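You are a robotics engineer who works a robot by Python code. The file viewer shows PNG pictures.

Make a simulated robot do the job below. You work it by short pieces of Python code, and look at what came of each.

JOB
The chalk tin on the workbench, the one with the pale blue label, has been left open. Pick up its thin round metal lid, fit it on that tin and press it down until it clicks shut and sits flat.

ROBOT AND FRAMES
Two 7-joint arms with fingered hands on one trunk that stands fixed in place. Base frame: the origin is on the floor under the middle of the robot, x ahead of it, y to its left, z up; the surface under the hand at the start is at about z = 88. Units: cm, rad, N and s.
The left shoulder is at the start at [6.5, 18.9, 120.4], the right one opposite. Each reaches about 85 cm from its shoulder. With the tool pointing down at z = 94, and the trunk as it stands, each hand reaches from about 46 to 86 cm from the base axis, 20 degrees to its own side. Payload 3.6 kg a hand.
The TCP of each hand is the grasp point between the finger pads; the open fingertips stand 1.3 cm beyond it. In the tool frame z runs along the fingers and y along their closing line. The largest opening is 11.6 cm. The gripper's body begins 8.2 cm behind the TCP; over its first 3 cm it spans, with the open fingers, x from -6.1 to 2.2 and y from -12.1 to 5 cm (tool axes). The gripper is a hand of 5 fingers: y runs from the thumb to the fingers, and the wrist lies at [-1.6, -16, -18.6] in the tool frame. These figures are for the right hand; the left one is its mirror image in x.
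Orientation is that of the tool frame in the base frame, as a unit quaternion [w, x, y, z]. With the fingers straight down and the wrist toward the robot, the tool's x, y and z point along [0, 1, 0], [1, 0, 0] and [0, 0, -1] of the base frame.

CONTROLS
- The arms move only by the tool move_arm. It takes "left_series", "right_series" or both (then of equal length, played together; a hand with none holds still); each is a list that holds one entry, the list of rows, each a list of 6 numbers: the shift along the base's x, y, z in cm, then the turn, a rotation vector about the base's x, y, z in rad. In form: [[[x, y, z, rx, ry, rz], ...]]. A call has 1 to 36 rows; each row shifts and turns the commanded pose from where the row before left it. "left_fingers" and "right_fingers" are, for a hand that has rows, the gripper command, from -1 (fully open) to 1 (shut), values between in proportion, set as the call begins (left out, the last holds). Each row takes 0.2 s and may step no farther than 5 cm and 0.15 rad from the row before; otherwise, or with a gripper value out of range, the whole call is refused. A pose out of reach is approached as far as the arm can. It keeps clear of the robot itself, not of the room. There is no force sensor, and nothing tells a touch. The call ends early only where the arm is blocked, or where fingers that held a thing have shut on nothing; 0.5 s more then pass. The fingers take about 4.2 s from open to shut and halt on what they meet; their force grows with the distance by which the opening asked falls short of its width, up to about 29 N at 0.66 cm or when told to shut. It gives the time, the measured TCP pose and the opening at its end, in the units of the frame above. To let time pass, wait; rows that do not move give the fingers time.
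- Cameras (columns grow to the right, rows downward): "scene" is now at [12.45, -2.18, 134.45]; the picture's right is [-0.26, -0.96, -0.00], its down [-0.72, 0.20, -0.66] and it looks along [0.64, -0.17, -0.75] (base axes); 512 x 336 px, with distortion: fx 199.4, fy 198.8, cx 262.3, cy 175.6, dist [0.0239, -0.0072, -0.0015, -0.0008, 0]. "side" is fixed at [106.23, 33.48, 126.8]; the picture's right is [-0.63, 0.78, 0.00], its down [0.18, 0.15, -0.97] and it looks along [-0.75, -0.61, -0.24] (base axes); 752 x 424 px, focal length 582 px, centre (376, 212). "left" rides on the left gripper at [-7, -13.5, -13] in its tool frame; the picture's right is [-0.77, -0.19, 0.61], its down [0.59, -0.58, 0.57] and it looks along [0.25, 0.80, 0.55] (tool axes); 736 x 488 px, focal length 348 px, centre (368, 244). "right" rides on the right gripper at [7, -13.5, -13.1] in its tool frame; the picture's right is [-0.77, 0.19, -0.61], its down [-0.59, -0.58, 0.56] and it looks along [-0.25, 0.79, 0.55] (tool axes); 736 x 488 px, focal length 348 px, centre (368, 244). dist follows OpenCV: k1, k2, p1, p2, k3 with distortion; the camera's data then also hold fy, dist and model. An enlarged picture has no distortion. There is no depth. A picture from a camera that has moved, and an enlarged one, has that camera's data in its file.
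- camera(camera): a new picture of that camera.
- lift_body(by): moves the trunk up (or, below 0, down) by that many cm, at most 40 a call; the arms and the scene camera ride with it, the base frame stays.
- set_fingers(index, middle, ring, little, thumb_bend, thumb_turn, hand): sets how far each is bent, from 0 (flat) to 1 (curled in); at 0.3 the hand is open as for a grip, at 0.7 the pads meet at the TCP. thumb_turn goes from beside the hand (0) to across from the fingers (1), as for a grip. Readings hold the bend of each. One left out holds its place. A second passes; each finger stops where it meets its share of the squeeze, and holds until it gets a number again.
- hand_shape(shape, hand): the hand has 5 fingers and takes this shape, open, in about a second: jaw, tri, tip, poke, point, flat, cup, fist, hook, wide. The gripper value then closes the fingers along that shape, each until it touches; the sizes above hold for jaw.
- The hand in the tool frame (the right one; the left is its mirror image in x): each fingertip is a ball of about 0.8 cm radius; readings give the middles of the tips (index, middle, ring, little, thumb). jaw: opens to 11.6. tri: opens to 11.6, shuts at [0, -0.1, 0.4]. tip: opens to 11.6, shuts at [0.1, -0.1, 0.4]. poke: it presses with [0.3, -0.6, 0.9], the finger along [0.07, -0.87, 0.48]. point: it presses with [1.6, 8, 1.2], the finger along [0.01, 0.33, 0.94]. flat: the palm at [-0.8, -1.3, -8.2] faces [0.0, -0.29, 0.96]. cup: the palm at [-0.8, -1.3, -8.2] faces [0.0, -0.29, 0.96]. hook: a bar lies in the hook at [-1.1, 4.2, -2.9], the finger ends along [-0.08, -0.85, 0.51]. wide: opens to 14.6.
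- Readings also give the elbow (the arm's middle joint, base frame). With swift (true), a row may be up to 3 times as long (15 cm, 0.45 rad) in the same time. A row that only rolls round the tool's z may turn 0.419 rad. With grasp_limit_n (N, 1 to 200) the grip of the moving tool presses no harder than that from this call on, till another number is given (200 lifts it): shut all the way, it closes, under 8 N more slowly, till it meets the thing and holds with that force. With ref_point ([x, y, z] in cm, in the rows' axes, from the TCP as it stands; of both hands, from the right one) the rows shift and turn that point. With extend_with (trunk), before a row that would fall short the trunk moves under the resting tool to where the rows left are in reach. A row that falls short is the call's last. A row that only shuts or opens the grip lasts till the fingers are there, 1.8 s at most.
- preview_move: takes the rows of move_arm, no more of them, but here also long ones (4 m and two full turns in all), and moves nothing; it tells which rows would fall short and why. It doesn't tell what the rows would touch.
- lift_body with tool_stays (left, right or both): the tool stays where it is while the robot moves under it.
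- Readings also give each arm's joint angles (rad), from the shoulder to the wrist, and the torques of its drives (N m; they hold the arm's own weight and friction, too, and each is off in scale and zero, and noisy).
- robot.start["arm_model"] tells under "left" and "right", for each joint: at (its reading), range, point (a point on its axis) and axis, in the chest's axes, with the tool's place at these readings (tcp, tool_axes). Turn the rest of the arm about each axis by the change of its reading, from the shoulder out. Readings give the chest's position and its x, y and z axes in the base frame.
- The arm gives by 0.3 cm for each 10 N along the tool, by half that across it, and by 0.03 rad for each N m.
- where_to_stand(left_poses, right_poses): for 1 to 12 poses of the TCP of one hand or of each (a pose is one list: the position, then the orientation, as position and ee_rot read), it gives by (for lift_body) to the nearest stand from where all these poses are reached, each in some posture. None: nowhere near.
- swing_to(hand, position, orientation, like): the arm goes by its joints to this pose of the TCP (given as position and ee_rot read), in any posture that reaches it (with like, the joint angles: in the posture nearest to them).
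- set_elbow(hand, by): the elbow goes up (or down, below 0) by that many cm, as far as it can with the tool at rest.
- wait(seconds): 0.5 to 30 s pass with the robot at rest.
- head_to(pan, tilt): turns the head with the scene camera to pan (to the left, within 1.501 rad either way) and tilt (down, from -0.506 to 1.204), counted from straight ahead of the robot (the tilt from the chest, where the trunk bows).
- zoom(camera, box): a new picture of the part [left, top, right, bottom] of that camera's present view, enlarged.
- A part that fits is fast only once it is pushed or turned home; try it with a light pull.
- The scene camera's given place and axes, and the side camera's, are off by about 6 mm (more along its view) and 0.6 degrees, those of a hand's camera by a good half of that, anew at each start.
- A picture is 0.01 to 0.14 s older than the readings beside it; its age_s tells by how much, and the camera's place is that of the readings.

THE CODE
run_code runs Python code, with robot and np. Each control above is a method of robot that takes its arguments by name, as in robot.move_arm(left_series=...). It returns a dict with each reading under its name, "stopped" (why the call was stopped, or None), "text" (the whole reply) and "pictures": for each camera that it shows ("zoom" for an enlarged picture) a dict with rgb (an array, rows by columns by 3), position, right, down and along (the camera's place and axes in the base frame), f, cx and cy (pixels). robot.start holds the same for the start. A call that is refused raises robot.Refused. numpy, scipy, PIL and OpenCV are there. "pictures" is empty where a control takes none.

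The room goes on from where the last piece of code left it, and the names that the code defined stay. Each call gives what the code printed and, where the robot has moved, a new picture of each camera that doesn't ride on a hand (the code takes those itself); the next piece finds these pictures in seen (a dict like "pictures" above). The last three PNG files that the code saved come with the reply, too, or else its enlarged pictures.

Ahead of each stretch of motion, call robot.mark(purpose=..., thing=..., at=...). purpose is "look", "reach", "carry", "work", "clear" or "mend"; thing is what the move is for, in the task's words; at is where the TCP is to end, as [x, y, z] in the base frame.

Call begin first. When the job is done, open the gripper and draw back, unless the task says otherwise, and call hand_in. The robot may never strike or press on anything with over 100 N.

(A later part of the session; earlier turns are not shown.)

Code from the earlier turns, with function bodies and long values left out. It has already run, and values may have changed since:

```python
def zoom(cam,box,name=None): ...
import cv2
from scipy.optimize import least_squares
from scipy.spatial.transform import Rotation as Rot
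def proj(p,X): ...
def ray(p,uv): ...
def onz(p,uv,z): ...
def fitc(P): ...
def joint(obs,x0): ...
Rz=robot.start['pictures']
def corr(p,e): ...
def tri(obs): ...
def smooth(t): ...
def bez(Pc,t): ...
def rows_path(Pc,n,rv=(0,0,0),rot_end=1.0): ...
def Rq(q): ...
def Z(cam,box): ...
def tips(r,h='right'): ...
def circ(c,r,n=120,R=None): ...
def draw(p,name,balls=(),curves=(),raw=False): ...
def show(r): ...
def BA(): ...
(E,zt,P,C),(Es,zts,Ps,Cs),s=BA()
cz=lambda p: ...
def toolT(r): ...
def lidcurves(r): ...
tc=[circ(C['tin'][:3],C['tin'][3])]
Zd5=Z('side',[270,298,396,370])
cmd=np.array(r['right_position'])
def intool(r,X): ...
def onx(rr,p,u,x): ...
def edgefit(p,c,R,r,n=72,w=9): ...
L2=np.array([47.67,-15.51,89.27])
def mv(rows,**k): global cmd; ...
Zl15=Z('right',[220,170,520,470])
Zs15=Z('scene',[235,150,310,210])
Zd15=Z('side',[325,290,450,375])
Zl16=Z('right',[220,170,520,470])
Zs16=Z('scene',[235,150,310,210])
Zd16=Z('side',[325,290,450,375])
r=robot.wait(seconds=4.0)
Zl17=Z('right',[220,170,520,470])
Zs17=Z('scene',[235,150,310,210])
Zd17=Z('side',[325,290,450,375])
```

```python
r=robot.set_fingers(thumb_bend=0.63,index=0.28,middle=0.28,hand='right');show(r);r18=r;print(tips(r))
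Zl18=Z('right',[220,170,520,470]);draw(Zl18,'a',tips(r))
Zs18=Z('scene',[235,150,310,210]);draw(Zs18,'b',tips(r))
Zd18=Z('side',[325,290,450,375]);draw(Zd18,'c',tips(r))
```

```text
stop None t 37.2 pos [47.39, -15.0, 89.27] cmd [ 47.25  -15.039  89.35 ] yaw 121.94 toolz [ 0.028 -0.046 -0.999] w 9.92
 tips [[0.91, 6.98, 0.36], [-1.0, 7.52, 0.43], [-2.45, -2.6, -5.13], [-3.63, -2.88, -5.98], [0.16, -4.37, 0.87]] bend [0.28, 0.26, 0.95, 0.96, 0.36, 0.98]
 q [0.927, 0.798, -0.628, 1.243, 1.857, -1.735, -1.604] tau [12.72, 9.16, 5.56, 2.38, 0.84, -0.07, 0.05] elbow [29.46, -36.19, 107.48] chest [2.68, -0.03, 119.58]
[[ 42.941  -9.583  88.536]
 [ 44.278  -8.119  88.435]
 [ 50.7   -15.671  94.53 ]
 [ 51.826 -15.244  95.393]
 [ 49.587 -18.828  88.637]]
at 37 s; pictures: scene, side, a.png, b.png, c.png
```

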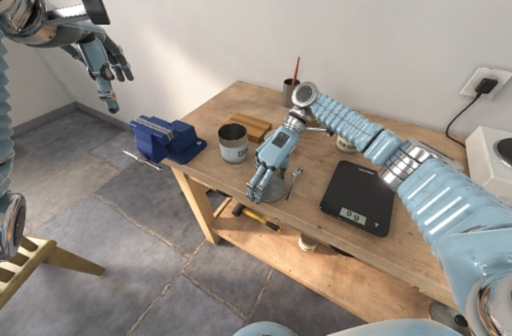

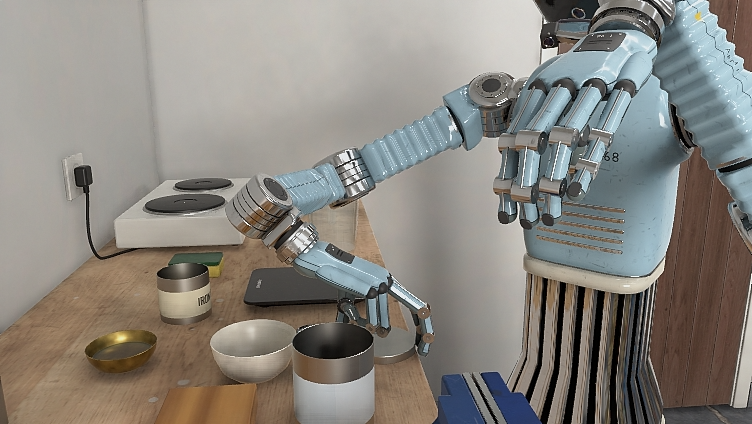

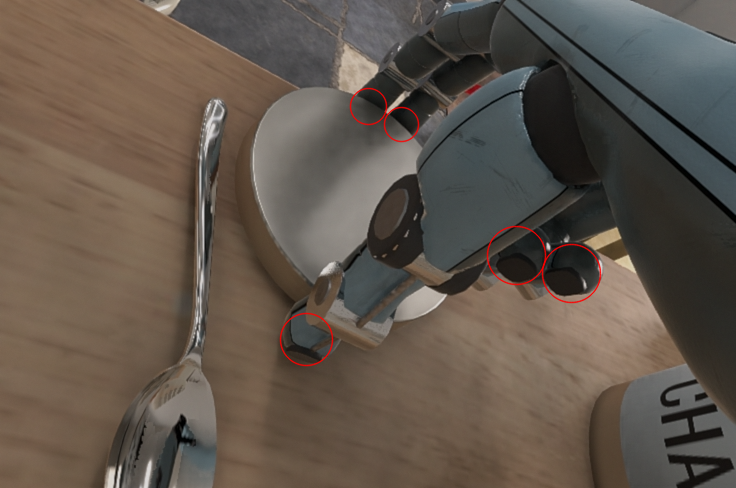

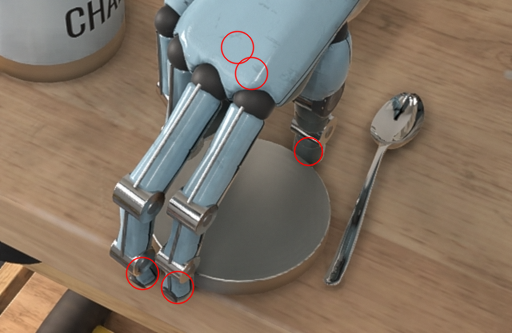

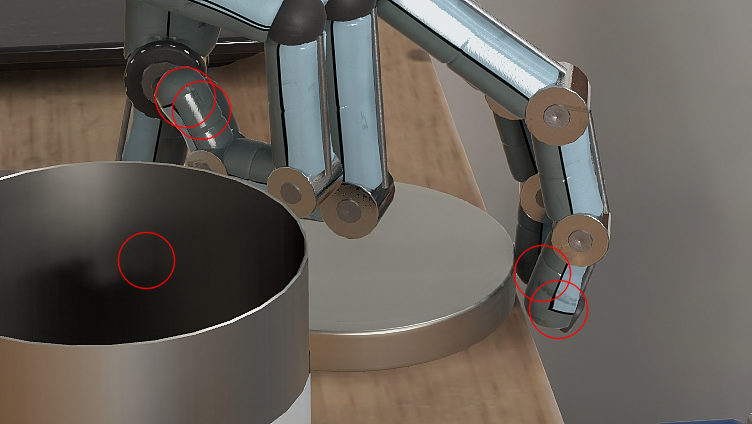

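```python
r=robot.set_fingers(thumb_bend=0.70,index=0.38,middle=0.38,hand='right');show(r);print(tips(r))
r=robot.wait(seconds=0.7);show(r);r19=r;print(tips(r))
Zl19=Z('right',[220,170,520,470]);draw(Zl19,'a',tips(r))
Zs19=Z('scene',[235,150,310,210]);draw(Zs19,'b',tips(r))
Zd19=Z('side',[325,290,450,375]);draw(Zd19,'c',tips(r))
```

```text
stop None t 38.3 pos [47.2, -14.99, 89.3] cmd [ 47.25  -15.039  89.35 ] yaw 122.05 toolz [ 0.027 -0.042 -0.999] w 9.48
 tips [[0.99, 6.55, 0.45], [-0.92, 7.07, 0.63], [-2.45, -2.6, -5.13], [-3.63, -2.88, -5.98], [0.16, -4.31, 0.72]] bend [0.3, 0.28, 0.95, 0.96, 0.36, 0.98]
 q [0.927, 0.796, -0.628, 1.243, 1.862, -1.735, -1.604] tau [12.42, 10.02, 5.73, 1.78, 0.4, -0.08, -0.02] elbow [29.4, -36.27, 107.63] chest [2.66, -0.0, 119.58]
[[ 42.902  -9.989  88.523]
 [ 44.25   -8.543  88.318]
 [ 50.518 -15.674  94.554]
 [ 51.643 -15.249  95.417]
 [ 49.368 -18.754  88.796]]
stop None t 39.0 pos [47.2, -15.0, 89.3] cmd [ 47.25  -15.039  89.35 ] yaw 122.05 toolz [ 0.027 -0.042 -0.999] w 9.48
 tips [[0.99, 6.55, 0.45], [-0.92, 7.07, 0.63], [-2.45, -2.6, -5.13], [-3.63, -2.88, -5.98], [0.16, -4.31, 0.72]] bend [0.3, 0.28, 0.95, 0.96, 0.36, 0.98]
 q [0.927, 0.796, -0.628, 1.243, 1.862, -1.735, -1.604] tau [12.85, 10.2, 5.67, 1.81, 0.38, -0.1, -0.09] elbow [29.4, -36.27, 107.63] chest [2.66, -0.0, 119.58]
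[[ 42.902  -9.999  88.523]
 [ 44.25   -8.553  88.318]
 [ 50.518 -15.684  94.554]
 [ 51.643 -15.259  95.417]
 [ 49.368 -18.764  88.796]]
at 39 s; pictures: scene, side, a.png, b.png, c.png
```

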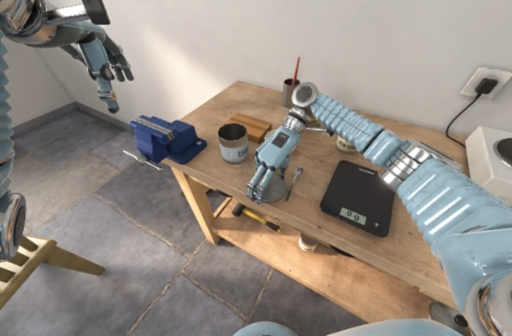

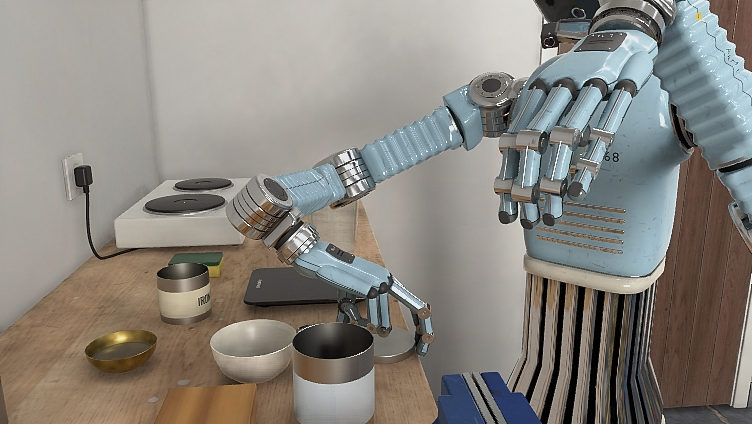

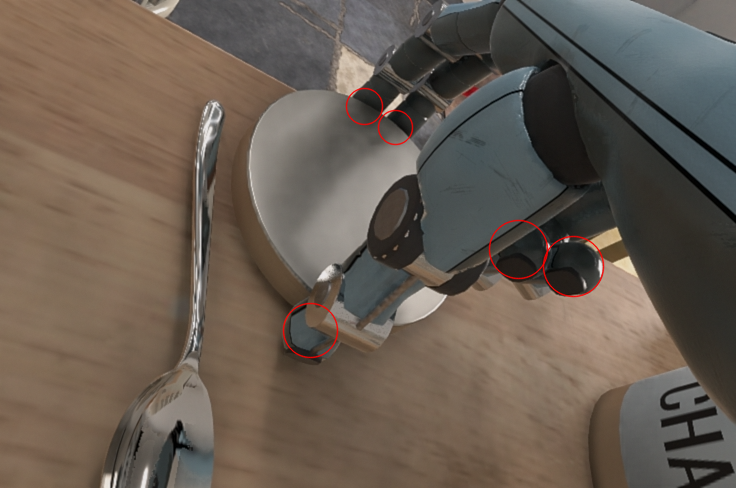

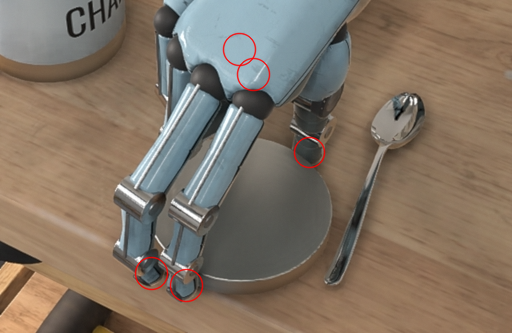

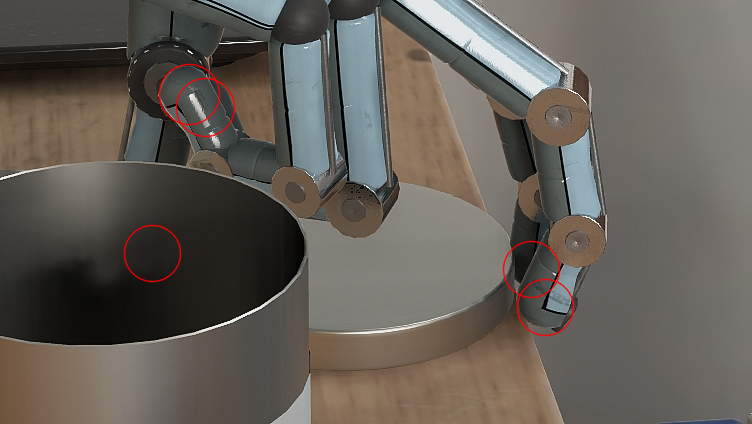

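```python
robot.mark(purpose='carry',thing='the thin round metal lid',at=[63.2,-8.1,100.3])
r=mv(rows_path([np.zeros(3),[0,0,1.0]],8));r20=r;print(tips(r))
Zl20=Z('right',[220,170,520,470]);draw(Zl20,'a',tips(r))
Zs20=Z('scene',[235,150,310,210]);draw(Zs20,'b',tips(r))
Zd20=Z('side',[325,290,450,375]);draw(Zd20,'c',tips(r))
```

```text
stop None t 40.9 pos [47.41, -15.09, 90.24] cmd [ 47.25  -15.039  90.35 ] yaw 122.05 toolz [ 0.029 -0.042 -0.999] w 9.47
 tips [[1.07, 6.68, 0.44], [-0.78, 6.69, 0.71], [-2.45, -2.6, -5.13], [-3.63, -2.88, -5.98], [0.16, -4.31, 0.72]] bend [0.3, 0.29, 0.95, 0.96, 0.36, 0.98]
 q [0.935, 0.805, -0.62, 1.253, 1.869, -1.745, -1.587] tau [13.91, 9.11, 6.4, 1.9, 0.95, -0.14, 0.01] elbow [29.34, -36.57, 108.09] chest [2.7, -0.03, 119.57]
[[ 42.976 -10.021  89.461]
 [ 44.546  -9.042  89.195]
 [ 50.718 -15.777  95.5  ]
 [ 51.842 -15.352  96.366]
 [ 49.579 -18.854  89.738]]
at 41 s; pictures: scene, side, a.png, b.png, c.png
```

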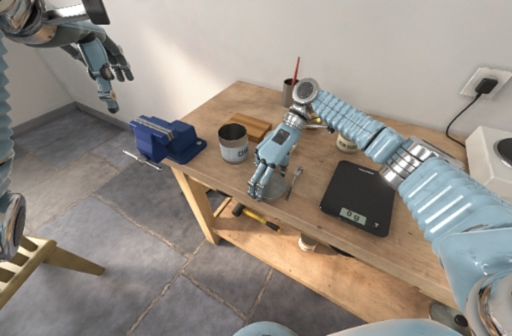

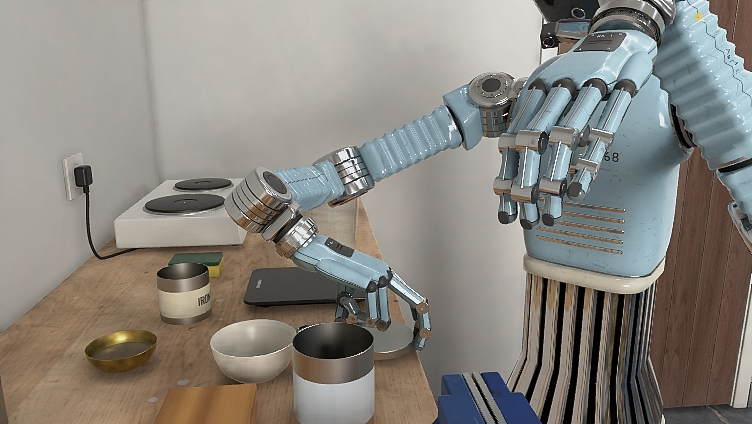

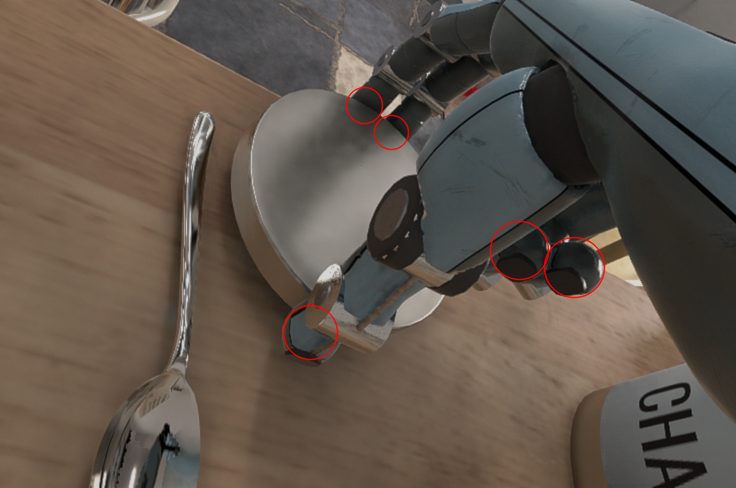

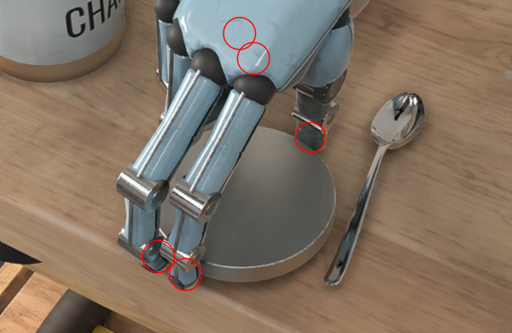

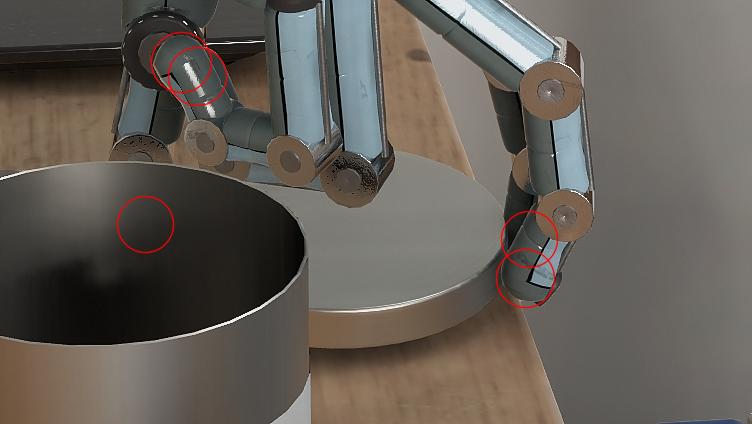

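```python
H=1.22;RL=4.79
def posefit(tops,bs,x0):
    def res(x):
        n=np.r_[x[3:5],1];n/=np.linalg.norm(n);out=[]
        for obs,c in ((tops,x[:3]),(bs,x[:3]-H*n)):
            for p,u in obs:
                q=cz(p);d=ray(q,u);t=((c-q['position'])@n)/(d@n)
                out.append(np.linalg.norm(q['position']+d*t[:,None]-c,axis=1)-RL)
        return np.concatenate(out)
    s=least_squares(res,np.r_[x0,0,0],loss='soft_l1',f_scale=.06)
    n=np.r_[s.x[3:5],1];return s.x[:3],n/np.linalg.norm(n),np.std(s.fun)
tops=[(Zl20,[(250,165),(258,125),(280,98),(310,89),(340,94),(375,112),(405,140),(258,215),(280,260),(305,289),(430,315),(443,297)]),
(Zs20,[(215,129),(250,127),(290,138),(322,163),(336,198),(322,236),(290,258),(245,268),(210,263)]),
(Zd20,[(410,153),(450,167),(485,188),(503,212),(490,262),(450,290),(400,305),(350,311),(312,310)])]
bs=[(Zl20,[(231,180),(240,235),(265,278)]),(Zs20,[(210,277),(250,282),(290,271),(320,247)]),(Zd20,[(312,347),(360,348),(410,340),(460,320),(490,295)])]
c,n,e=posefit(tops,bs,[46.6,-14,90.2]);print(c,n,e);print(posefit(tops[1:],bs[1:],[46.6,-14,90.2]))
p,R=toolT(r20);lid_t=R.inv().apply(c-p);n_t=R.inv().apply(n);print(lid_t,n_t)
def Rn(n): return Rot.from_rotvec(np.cross([0,0,1],n))
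def lc(c,n): return [circ(c,RL,R=Rn(n)),circ(c-H*n,RL,R=Rn(n))]
dR=Rot.from_rotvec([0,0,np.radians(-42)])*Rn(n).inv()
T=C['tin'][:3].copy()
ptgt=T+[0,0,H+1.0]-(dR*R).apply(lid_t);print(ptgt,dR.as_rotvec())
d=ptgt-p
rows=rows_path([np.zeros(3),[3,0,9],[7,3,14],[d[0],d[1],13.3],d],22,dR.as_rotvec(),0.8)
X=c+np.cumsum(rows[:,:3],0);print(np.c_[np.hypot(X[:,0]-T[0],X[:,1]-T[1])-9.25,X[:,2]-H-98].T)
print(robot.preview_move(right_series=[rows.tolist()+[[0,0,-3,0,0,0]]])['text'])
draw(Zl20,'a',(),lc(c,n));draw(Zs20,'b',(),lc(c,n));draw(Zd20,'c',(),lc(c,n))
```

```text
[ 46.661 -14.101  90.1  ] [0.035 0.032 0.999] 0.07780814551991877
(array([ 46.627, -14.1  ,  90.069]), array([0.042, 0.014, 0.999]), np.float64(0.06880357899802808))
[0.11  1.241 0.077] [-0.049 -0.042 -0.998]
[ 63.516  -8.312 100.359] [ 0.018 -0.045 -0.733]
[[ 9.047  8.849  8.519  8.049  7.424  6.63   5.653  4.492  3.158  1.68   0.107 -1.496 -3.053 -4.487 -5.73  -6.73  -7.465 -7.946 -8.211 -8.323 -8.352 -8.355]
 [-8.904 -8.295 -7.357 -6.169 -4.816 -3.383 -1.957 -0.613  0.582  1.576  2.338  2.851  3.121  3.169  3.031  2.753  2.387  1.987  1.604  1.287  1.075  0.999]]
every row is in reach
right fingertips at the last pose, as now bent (base frame): [[63.5, -1.6, 96.7], [65.4, -1.8, 96.5], [65.2, -11.0, 102.7], [66.2, -11.4, 103.7], [62.5, -12.5, 96.8]]
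at 41 s; pictures: scene, side, a.png, b.png, c.png
```

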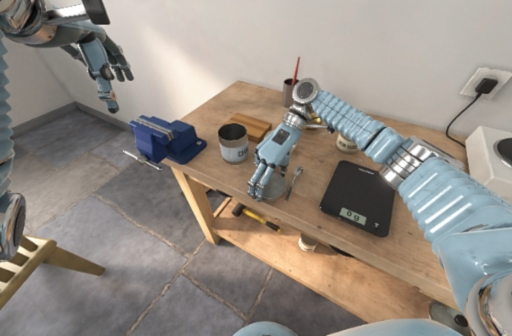

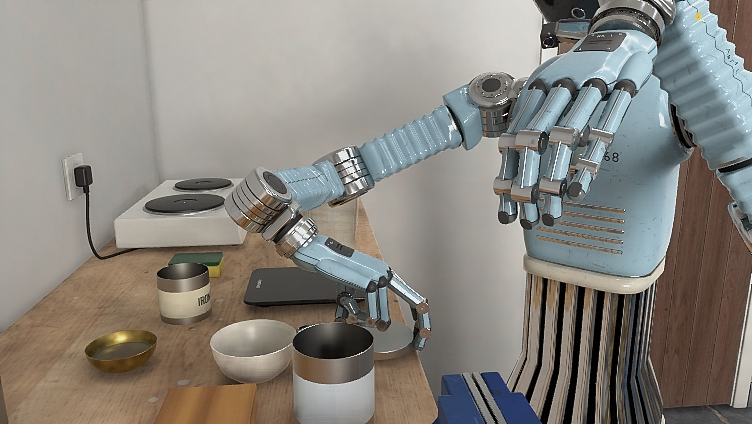

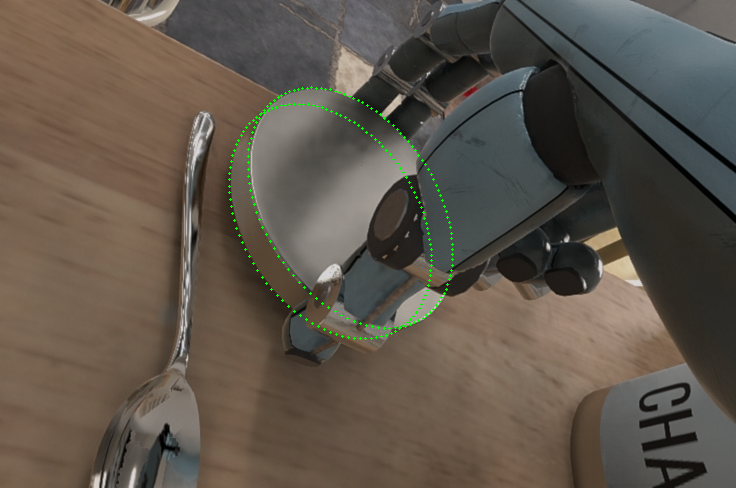

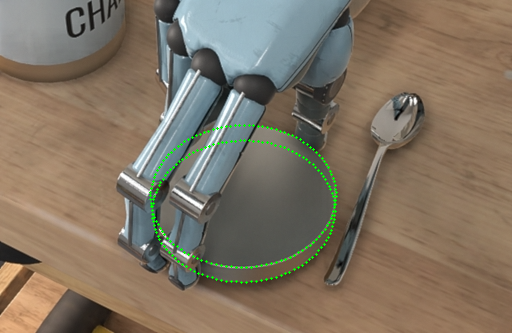

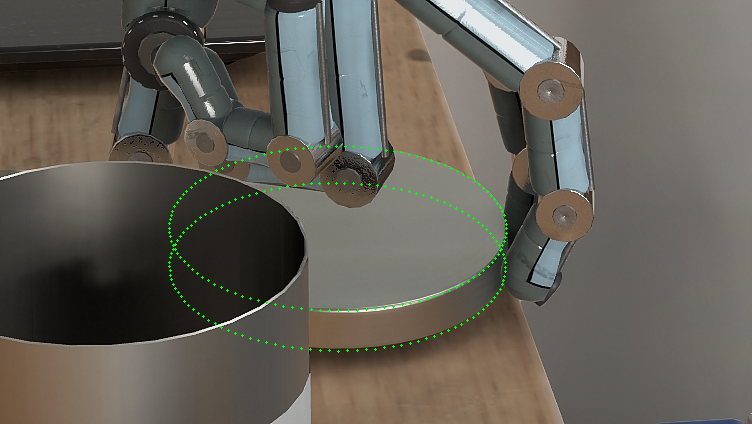

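```python
robot.mark(purpose='carry',thing='the thin round metal lid',at=ptgt.tolist())
r=mv(rows);r21=r;print(tips(r))
Zl21=Z('right',[220,170,520,470]);draw(Zl21,'a')
u=proj(cz(Rz['scene']),[63.63,-7.08,98.5])[0];sbox=[u[0]-28,u[1]-18,u[0]+28,u[1]+19]
Zs21=Z('scene',sbox);draw(Zs21,'b')
dbox=[270,298,396,370]
Zd21=Z('side',dbox);draw(Zd21,'c')
```

```text
stop None t 45.7 pos [63.42, -8.16, 100.22] cmd [ 63.356  -8.261 100.469] yaw 79.96 toolz [ 0.04  -0.05  -0.998] w 9.47
 tips [[1.07, 6.68, 0.44], [-0.78, 6.69, 0.71], [-2.45, -2.6, -5.13], [-3.63, -2.88, -5.98], [0.16, -4.31, 0.72]] bend [0.3, 0.29, 0.95, 0.96, 0.36, 0.98]
 q [1.204, 0.698, -0.585, 1.033, 1.698, -1.365, -1.016] tau [16.16, 9.51, 6.7, 3.13, 0.76, 0.56, 0.12] elbow [34.39, -31.38, 113.38] chest [2.68, -0.02, 119.64]
[[ 63.548  -1.426  99.449]
 [ 65.381  -1.748  99.268]
 [ 65.173 -10.885 105.566]
 [ 66.252 -11.322 106.482]
 [ 62.54  -12.408  99.675]]
at 46 s; pictures: scene, side, a.png, b.png, c.png
```

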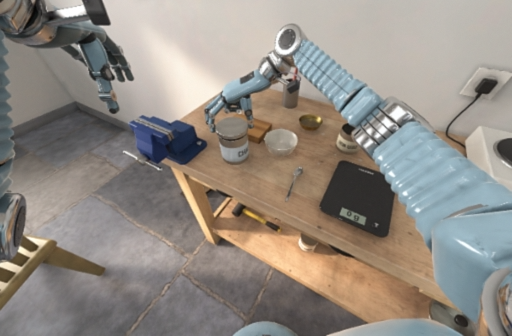

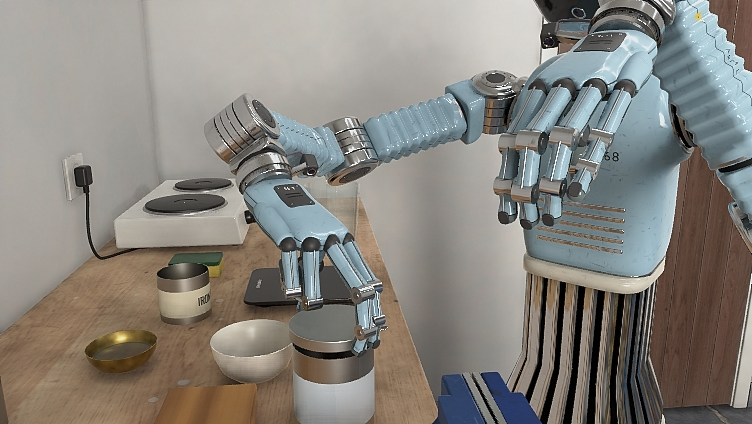

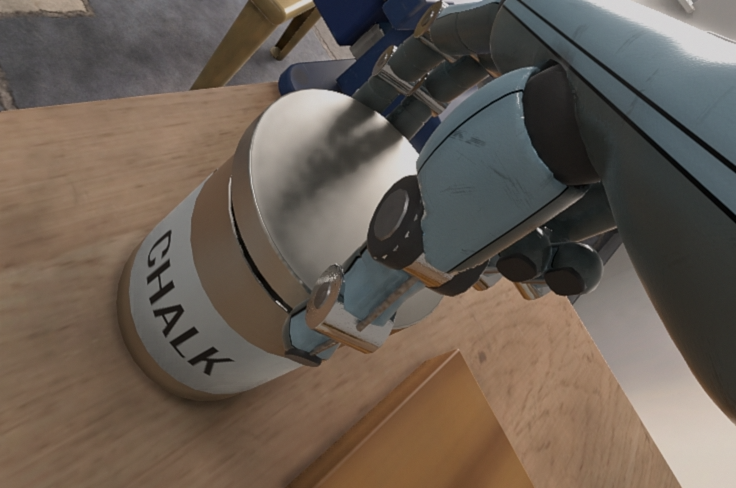

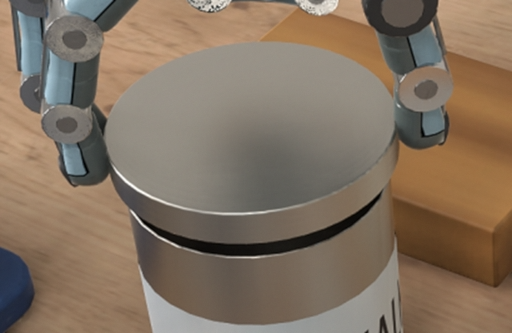

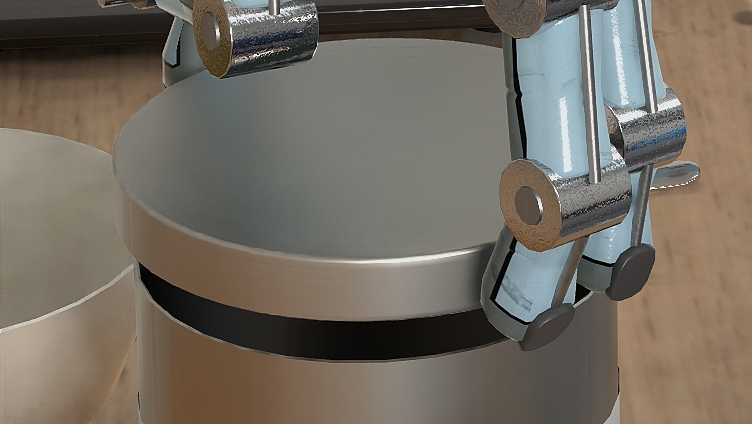

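```python
from scipy.ndimage import map_coordinates
Zd5['cam']='side'
def shiftfit(p,u):
    def res(x):
        q=cz(p);q['cx']+=x[0];q['cy']+=x[1]
        return np.hypot(*(onz(q,u,T[2])[:,:2]-T[:2]).T)-C['tin'][3]
    s=least_squares(res,[0,0]);print('shift',s.x,np.std(s.fun));q=dict(p);q['cx']+=s.x[0];q['cy']+=s.x[1];return q
rim_d=[(134,260),(160,207),(230,168),(300,150),(380,143),(460,149),(530,165),(590,200),(617,243),(595,291),(530,330),(450,354),(370,361),(290,357),(220,340),(160,305)]
rim_s=[(133,210),(160,235),(200,251),(250,257),(300,248),(345,227),(378,199)]
rim_l=[(229,190),(233,222),(246,255),(266,286),(288,310)]
d21=shiftfit(Zd21,rim_d);s21=shiftfit(Zs21,rim_s);l21=shiftfit(Zl21,rim_l)
tops=[(d21,[(113,155),(130,117),(170,85),(320,40),(380,38),(440,39),(500,46),(130,194),(170,222),(230,245),(300,257),(370,260),(440,255),(490,245)]),
(s21,[(104,135),(118,98),(155,68),(205,48),(265,41),(325,49),(370,72),(397,115),(385,155),(350,184),(300,205),(235,214),(175,207),(130,185),(110,162)]),
(Zl21,[(249,165),(258,125),(280,98),(310,89),(340,93),(375,111),(405,139),(258,215),(280,260),(305,289),(430,315),(443,297)])]
bs=[(d21,[(125,243),(160,277),(220,304),(290,317),(360,321),(420,318),(480,308)]),(s21,[(115,185),(150,222),(200,240),(250,243),(300,235),(345,216),(385,185)]),(Zl21,[(231,185),(241,235),(266,279)])]
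c,n,e=posefit(tops,bs,T+[0,0,2.2]);print(c-T,n,e)
c2,n2,e=posefit(tops[:2],bs[:2],T+[0,0,2.2]);print(c2-T,n2,e)
draw(Zl21,'a',(),lc(c2,n2)+tc);draw(s21,'b',(),lc(c2,n2)+tc);draw(d21,'c',(),lc(c2,n2)+tc)
```

```text
shift [-1.83 -1.04] 0.04096274054774582
shift [-0.59 -1.79] 0.045137134158638965
shift [ 0.69 -9.79] 0.02937949427094835
[-0.109  0.046  2.09 ] [-0.001  0.003  1.   ] 0.06759140111799466
[-0.108 -0.009  2.069] [-0.003  0.006  1.   ] 0.05067277446642374
at 46 s; pictures: a.png, b.png, c.png
```

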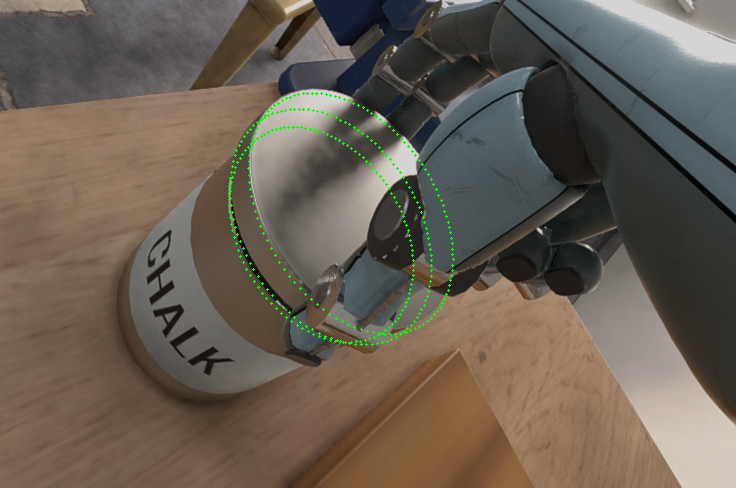

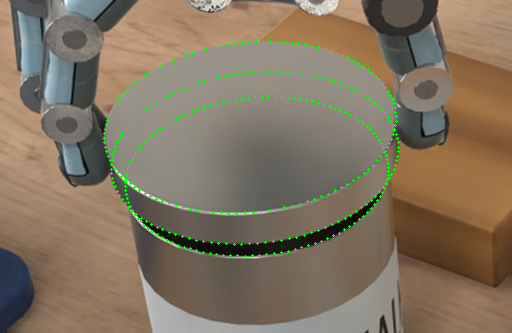

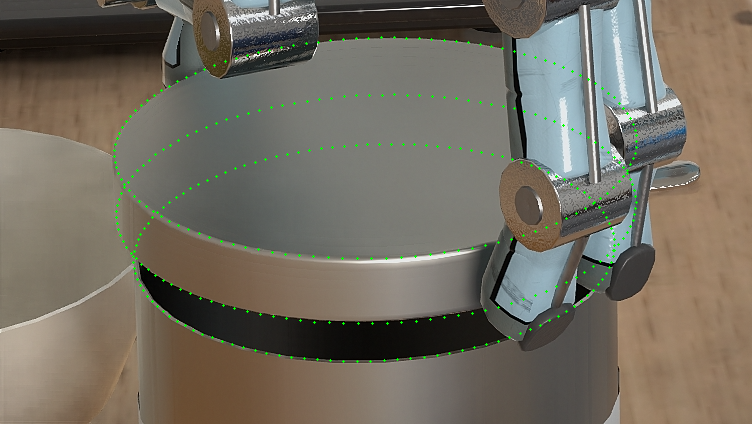

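```python
robot.mark(purpose='carry',thing='the thin round metal lid',at=[63.52,-8.17,98.55])
r=mv(rows_path([np.zeros(3),[0.1,-0.01,-0.3],[0.1,-0.01,-1.0],[0.1,-0.01,-1.65]],8));r22=r;print(tips(r))
Zl22=Z('right',[220,170,520,470]);draw(Zl22,'a')
Zs22=Z('scene',sbox);draw(Zs22,'b')
Zd22=Z('side',dbox);draw(Zd22,'c')
```

```text
stop None t 47.7 pos [63.56, -8.05, 98.78] cmd [63.456 -8.271 98.819] yaw 79.96 toolz [ 0.04  -0.05  -0.998] w 9.47
 tips [[1.07, 6.68, 0.44], [-0.78, 6.69, 0.71], [-2.45, -2.6, -5.13], [-3.63, -2.88, -5.98], [0.16, -4.31, 0.72]] bend [0.3, 0.29, 0.95, 0.96, 0.36, 0.98]
 q [1.185, 0.684, -0.586, 1.018, 1.691, -1.349, -1.042] tau [16.79, 8.98, 6.26, 3.04, 0.78, 0.54, 0.14] elbow [34.52, -31.26, 112.81] chest [2.68, -0.02, 119.64]
[[ 63.688  -1.316  98.009]
 [ 65.521  -1.638  97.828]
 [ 65.313 -10.775 104.126]
 [ 66.392 -11.212 105.042]
 [ 62.68  -12.298  98.235]]
at 48 s; pictures: scene, side, a.png, b.png, c.png
```

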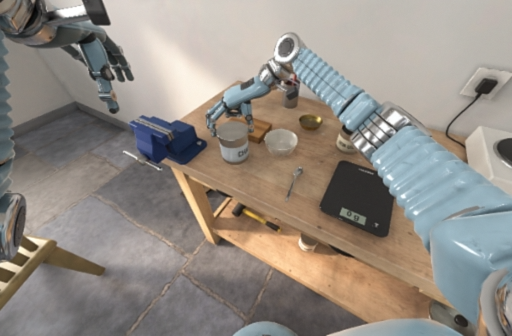

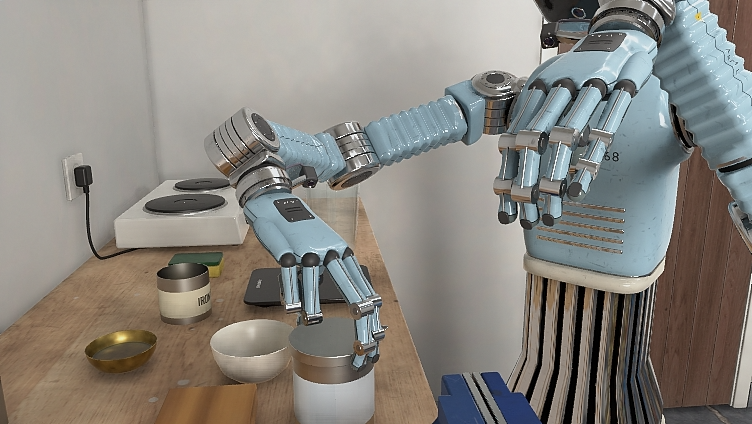

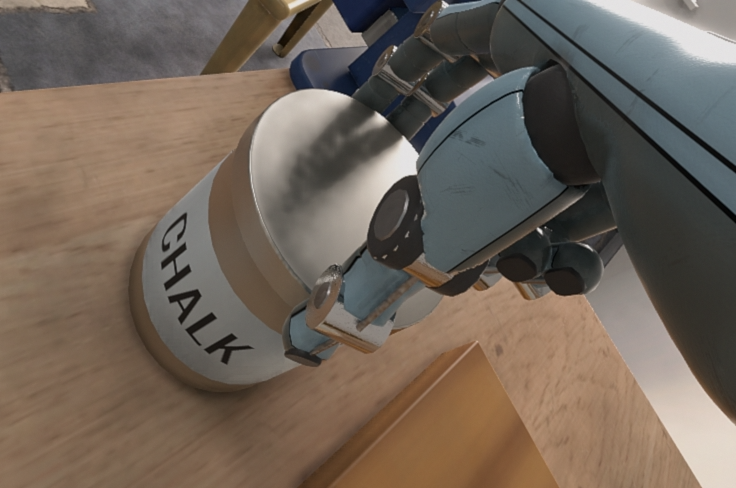

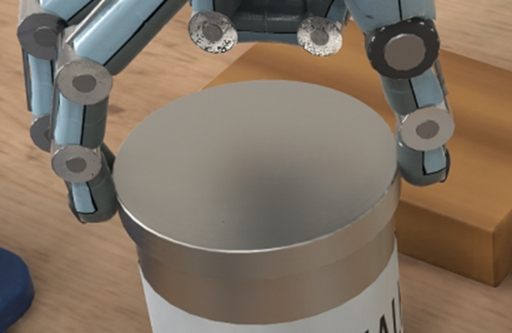

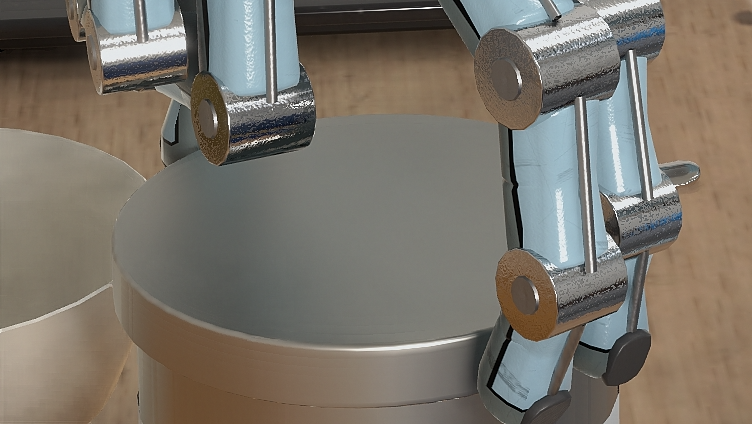

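```python
def sh(p,d): q=dict(p);q['cx']+=d[0];q['cy']+=d[1];return q
SD=(-1.83,-1.04);SS=(-.59,-1.79)
def edges(p,c,n,angs,w):
    g=cv2.GaussianBlur(p['rgb'].astype(np.float32),(0,0),0.9);q=cz(p);a=np.radians(angs)
    D=Rn(n).apply(np.c_[np.cos(a),np.sin(a),0*a]);Tn=np.cross(n,D)
    U=proj(q,c+RL*D);t=proj(q,c+RL*D+.01*Tn)-U;N=np.c_[t[:,1],-t[:,0]];N/=np.linalg.norm(N,axis=1,keepdims=True)
    s=np.arange(-w,w+.01,.25);out=[]
    for u,m in zip(U,N):
        P_=u+s[:,None]*m
        if P_[:,1].max()>g.shape[0]-2: continue
        v=np.stack([map_coordinates(g[...,k],[P_[:,1],P_[:,0]],order=1) for k in range(3)],1)
        gr=np.linalg.norm(np.gradient(v,axis=0),axis=1);i=gr.argmax()
        if gr[i]>.8 and 0<i<len(s)-1: out.append(P_[i])
    return np.array(out)
def autofit(zs,zd,c,n,SS=SS,SD=SD):
    s_,d_=sh(zs,SS),sh(zd,SD)
    for w in (9,6,4,3):
        tops=[(s_,edges(s_,c,n,np.arange(0,360,6),w)),(d_,edges(d_,c,n,np.r_[np.arange(-165,60,6),np.arange(195,230,6)],w))]
        bs=[(s_,edges(s_,c-H*n,n,np.arange(110,255,6),w)),(d_,edges(d_,c-H*n,n,np.arange(-30,60,6),w))]
        c,n,e=posefit(tops,[b for b in bs if len(b[1])],c)
    print('lid top rel. tin rim',c-T,'n',n,e)
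    draw(s_,'b',(),lc(c,n));draw(d_,'c',(),lc(c,n))
    return c,n
c,n=autofit(Zs22,Zd22,T+[0,0.05,.5],np.array([0,0,1.]))
```

```text
lid top rel. tin rim [-0.008  0.011  0.479] n [-0.003  0.005  1.   ] 0.03471283963855145
at 48 s; pictures: b.png, c.png
```

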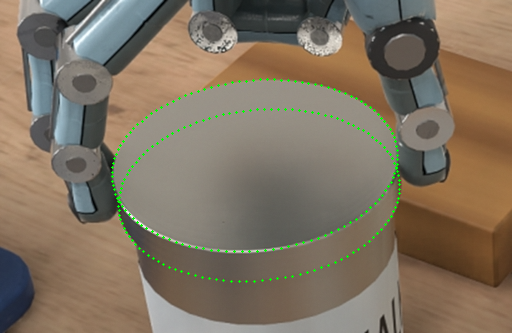

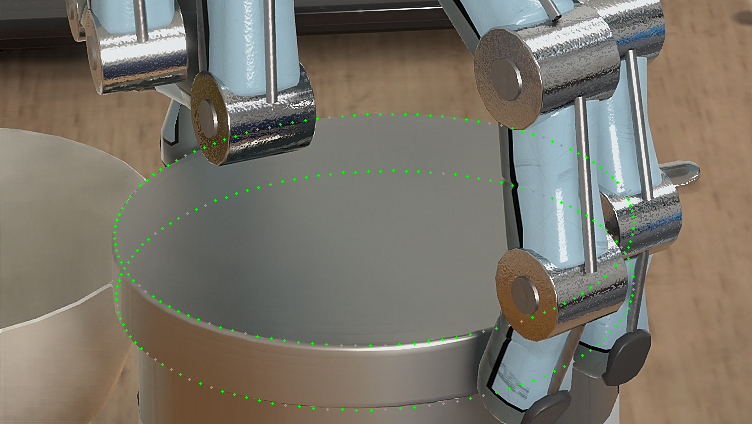

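```python
robot.mark(purpose='work',thing='the thin round metal lid',at=[63.52,-8.15,98.3])
r=mv(rows_path([np.zeros(3),[0,0,-0.55]],4));r23=r;print(tips(r))
Zl23=Z('right',[220,170,520,470]);draw(Zl23,'a')
Zs23=Z('scene',sbox);Zd23=Z('side',dbox)
c,n=autofit(Zs23,Zd23,T+[0,0,.33],n)
```

```text
stop None t 48.6 pos [63.59, -8.15, 98.4] cmd [63.456 -8.271 98.269] yaw 79.96 toolz [ 0.044 -0.046 -0.998] w 9.48
 tips [[1.07, 6.68, 0.44], [-0.78, 6.69, 0.71], [-2.45, -2.6, -5.13], [-3.63, -2.88, -5.98], [0.24, -4.43, 0.71]] bend [0.3, 0.29, 0.95, 0.96, 0.36, 0.98]
 q [1.176, 0.682, -0.585, 1.021, 1.689, -1.342, -1.047] tau [13.62, 7.04, 4.74, 2.34, 0.42, 0.24, -0.06] elbow [34.26, -31.04, 112.2] chest [2.64, -0.03, 119.64]
[[ 63.721  -1.413  97.654]
 [ 65.554  -1.734  97.48 ]
 [ 65.321 -10.894 103.743]
 [ 66.395 -11.334 104.663]
 [ 62.614 -12.5    97.846]]
lid top rel. tin rim [-0.039  0.037  0.412] n [-0.002  0.005  1.   ] 0.03515451187023646
at 49 s; pictures: scene, side, a.png, b.png, c.png
```

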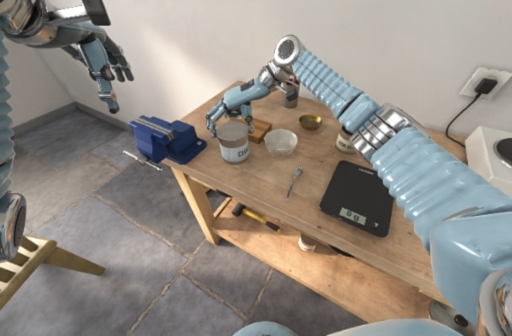

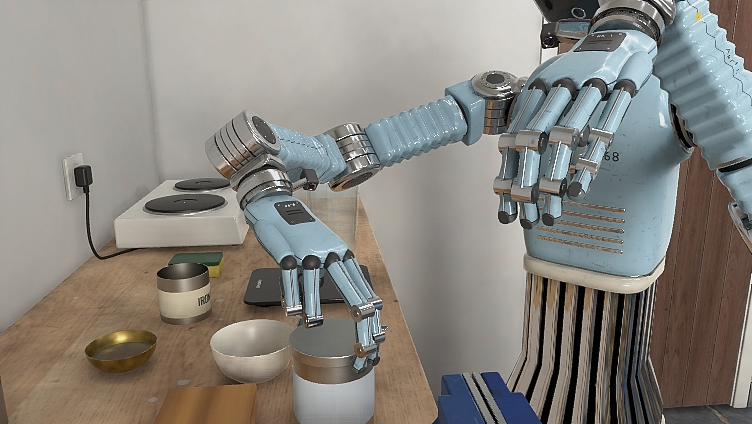

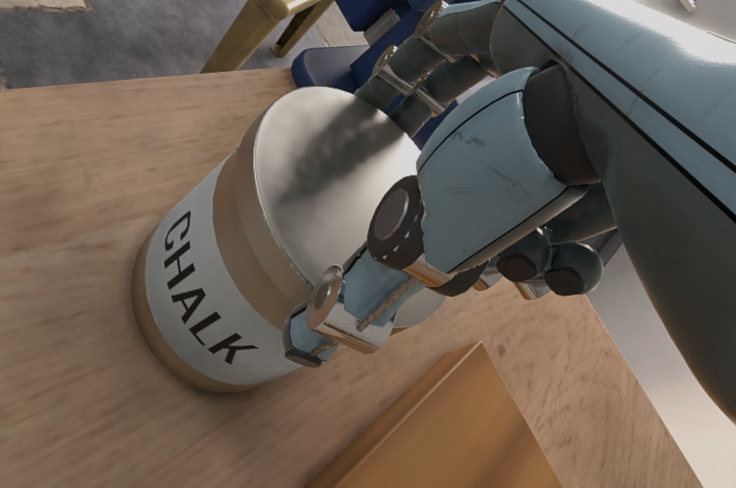

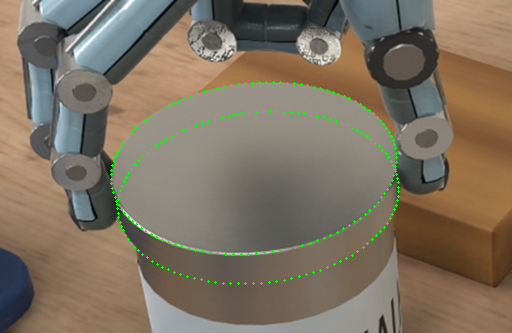

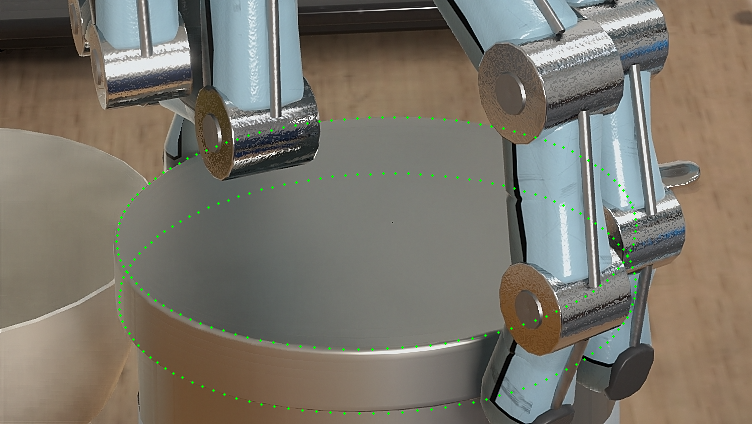

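```python
robot.mark(purpose='reach',thing='the top of the lid on the chalk tin',at=[63.6,-7.05,100.2])
r=robot.set_fingers(thumb_bend=0.3,index=0.25,middle=0.25,hand='right');show(r)
tp=tips(r);rad=np.hypot(*(tp[[0,1,4],:2]-T[:2]).T);print(rad)
if rad.min()>5.75:
    r=mv(rows_path([np.zeros(3),[0,0,1.5],[0.03,0.35,2.7]],5));print(tips(r))
Zl24=Z('right',[220,170,520,470]);draw(Zl24,'a')
Zs24=Z('scene',sbox);Zd24=Z('side',dbox)
c,n=autofit(Zs24,Zd24,c,n)
```

```text
stop None t 49.9 pos [63.54, -8.24, 98.18] cmd [63.456 -8.271 98.269] yaw 79.96 toolz [ 0.042 -0.05  -0.998] w 12.39
 tips [[0.98, 7.59, 0.08], [-0.86, 7.67, 0.32], [-2.45, -2.6, -5.13], [-3.63, -2.88, -5.98], [-0.08, -6.23, 0.51]] bend [0.25, 0.25, 0.95, 0.96, 0.36, 0.98]
 q [1.175, 0.681, -0.588, 1.021, 1.688, -1.342, -1.047] tau [16.43, 8.71, 6.34, 2.82, 0.8, 0.46, 0.05] elbow [33.97, -31.23, 112.25] chest [2.68, -0.02, 119.64]
[6.474 6.565 7.411]
stop None t 51.4 pos [63.61, -8.11, 100.86] cmd [ 63.486  -7.921 100.969] yaw 79.96 toolz [ 0.042 -0.05  -0.998] w 12.37
 tips [[0.98, 7.59, 0.08], [-0.86, 7.67, 0.32], [-2.45, -2.6, -5.13], [-3.63, -2.88, -5.98], [0.01, -6.19, 0.49]] bend [0.25, 0.25, 0.95, 0.96, 0.36, 0.98]
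 q [1.225, 0.703, -0.613, 1.028, 1.721, -1.356, -1.011] tau [16.68, 8.26, 6.58, 2.61, 0.78, 0.48, 0.09] elbow [34.62, -31.15, 113.94] chest [2.68, -0.02, 119.62]
[[ 63.972  -0.478 100.414]
 [ 65.806  -0.728 100.263]
 [ 65.353 -10.834 106.21 ]
 [ 66.43  -11.271 107.128]
 [ 62.542 -14.222 100.629]]
lid top rel. tin rim [-0.044  0.056  0.422] n [-0.001  0.004  1.   ] 0.0364311350518238
at 51 s; pictures: scene, side, a.png, b.png, c.png
```

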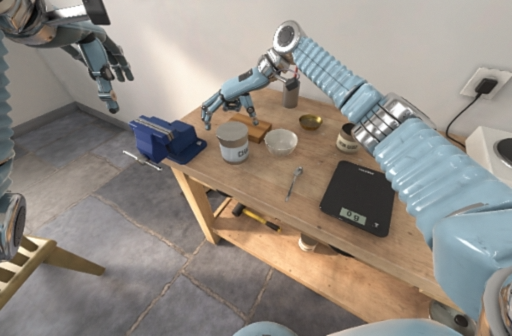

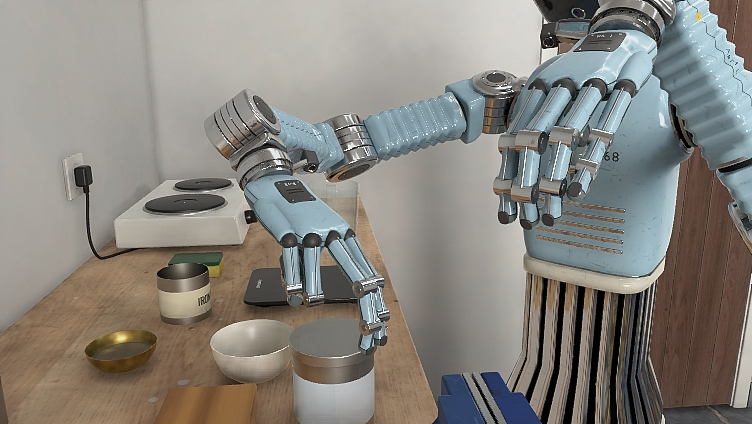

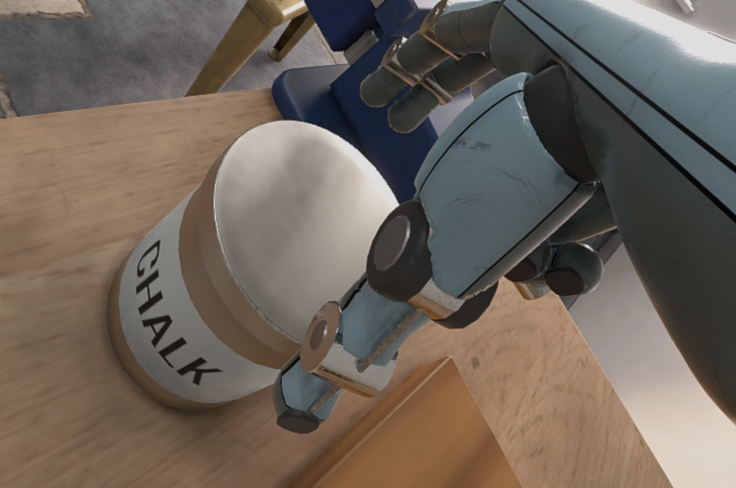

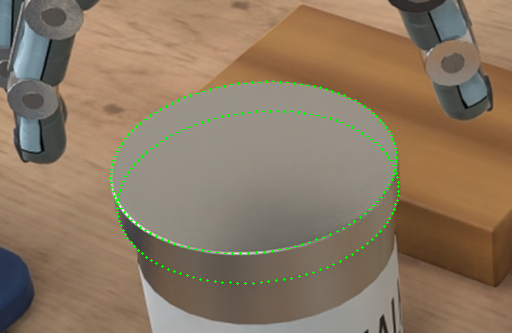

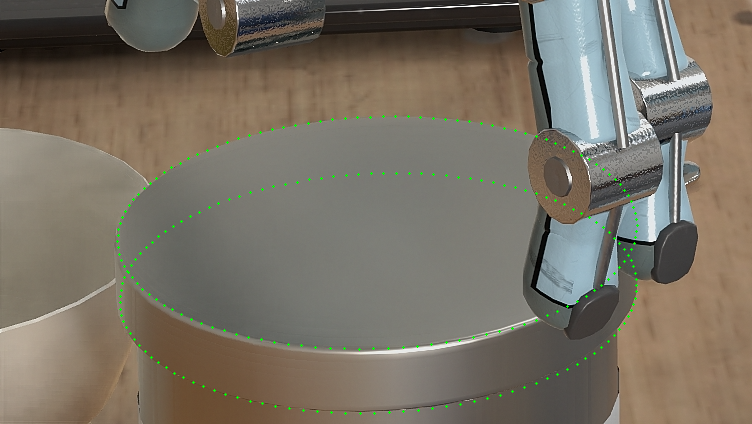

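```python
p,R=toolT(r);tz=R.as_matrix()[:,2];lev=np.cross(tz,[0,0,-1.])
ty=np.array([np.cos(np.radians(80)),np.sin(np.radians(80)),0]);ax=np.array([ty[1],-ty[0],0])
tgt=np.r_[T[:2],100.35]-0.6*ty
robot.mark(purpose='reach',thing='the top of the lid on the chalk tin',at=tgt.tolist())
d=tgt-np.array([0.1,0.02,-0.1])-cmd
r=mv(rows_path([np.zeros(3),[d[0],d[1],0],d],16,lev,0.6),right_fingers=0.45,grasp_limit_n=200);r25=r;print(tips(r)-T)
Zl25=Z('right',[220,170,520,470]);draw(Zl25,'a')
Zs25=Z('scene',sbox);Zd25=Z('side',dbox);draw(Zs25,'b',tips(r));draw(Zd25,'c',tips(r))
```

```text
stop None t 54.9 pos [63.55, -7.76, 100.33] cmd [ 63.424  -7.687 100.45 ] yaw 80.02 toolz [-0.006  0.001 -1.   ] w 3.01
 tips [[0.9, 2.35, 0.38], [-0.87, 2.43, 0.4], [-2.6, -2.6, -5.1], [-3.74, -2.92, -6.02], [-0.07, -2.28, 0.33]] bend [0.59, 0.59, 0.95, 0.96, 0.6, 1.0]
 q [1.227, 0.675, -0.595, 0.949, 1.758, -1.381, -1.04] tau [16.72, 8.23, 5.69, 2.47, 0.84, 0.4, 0.0] elbow [34.95, -30.82, 113.73] chest [2.68, -0.02, 119.62]
[[-0.56   1.787  1.95 ]
 [ 1.197  1.558  1.919]
 [ 2.062 -3.698  7.411]
 [ 3.135 -4.211  8.324]
 [-0.407 -2.942  1.996]]
at 55 s; pictures: scene, side, a.png, b.png, c.png
```

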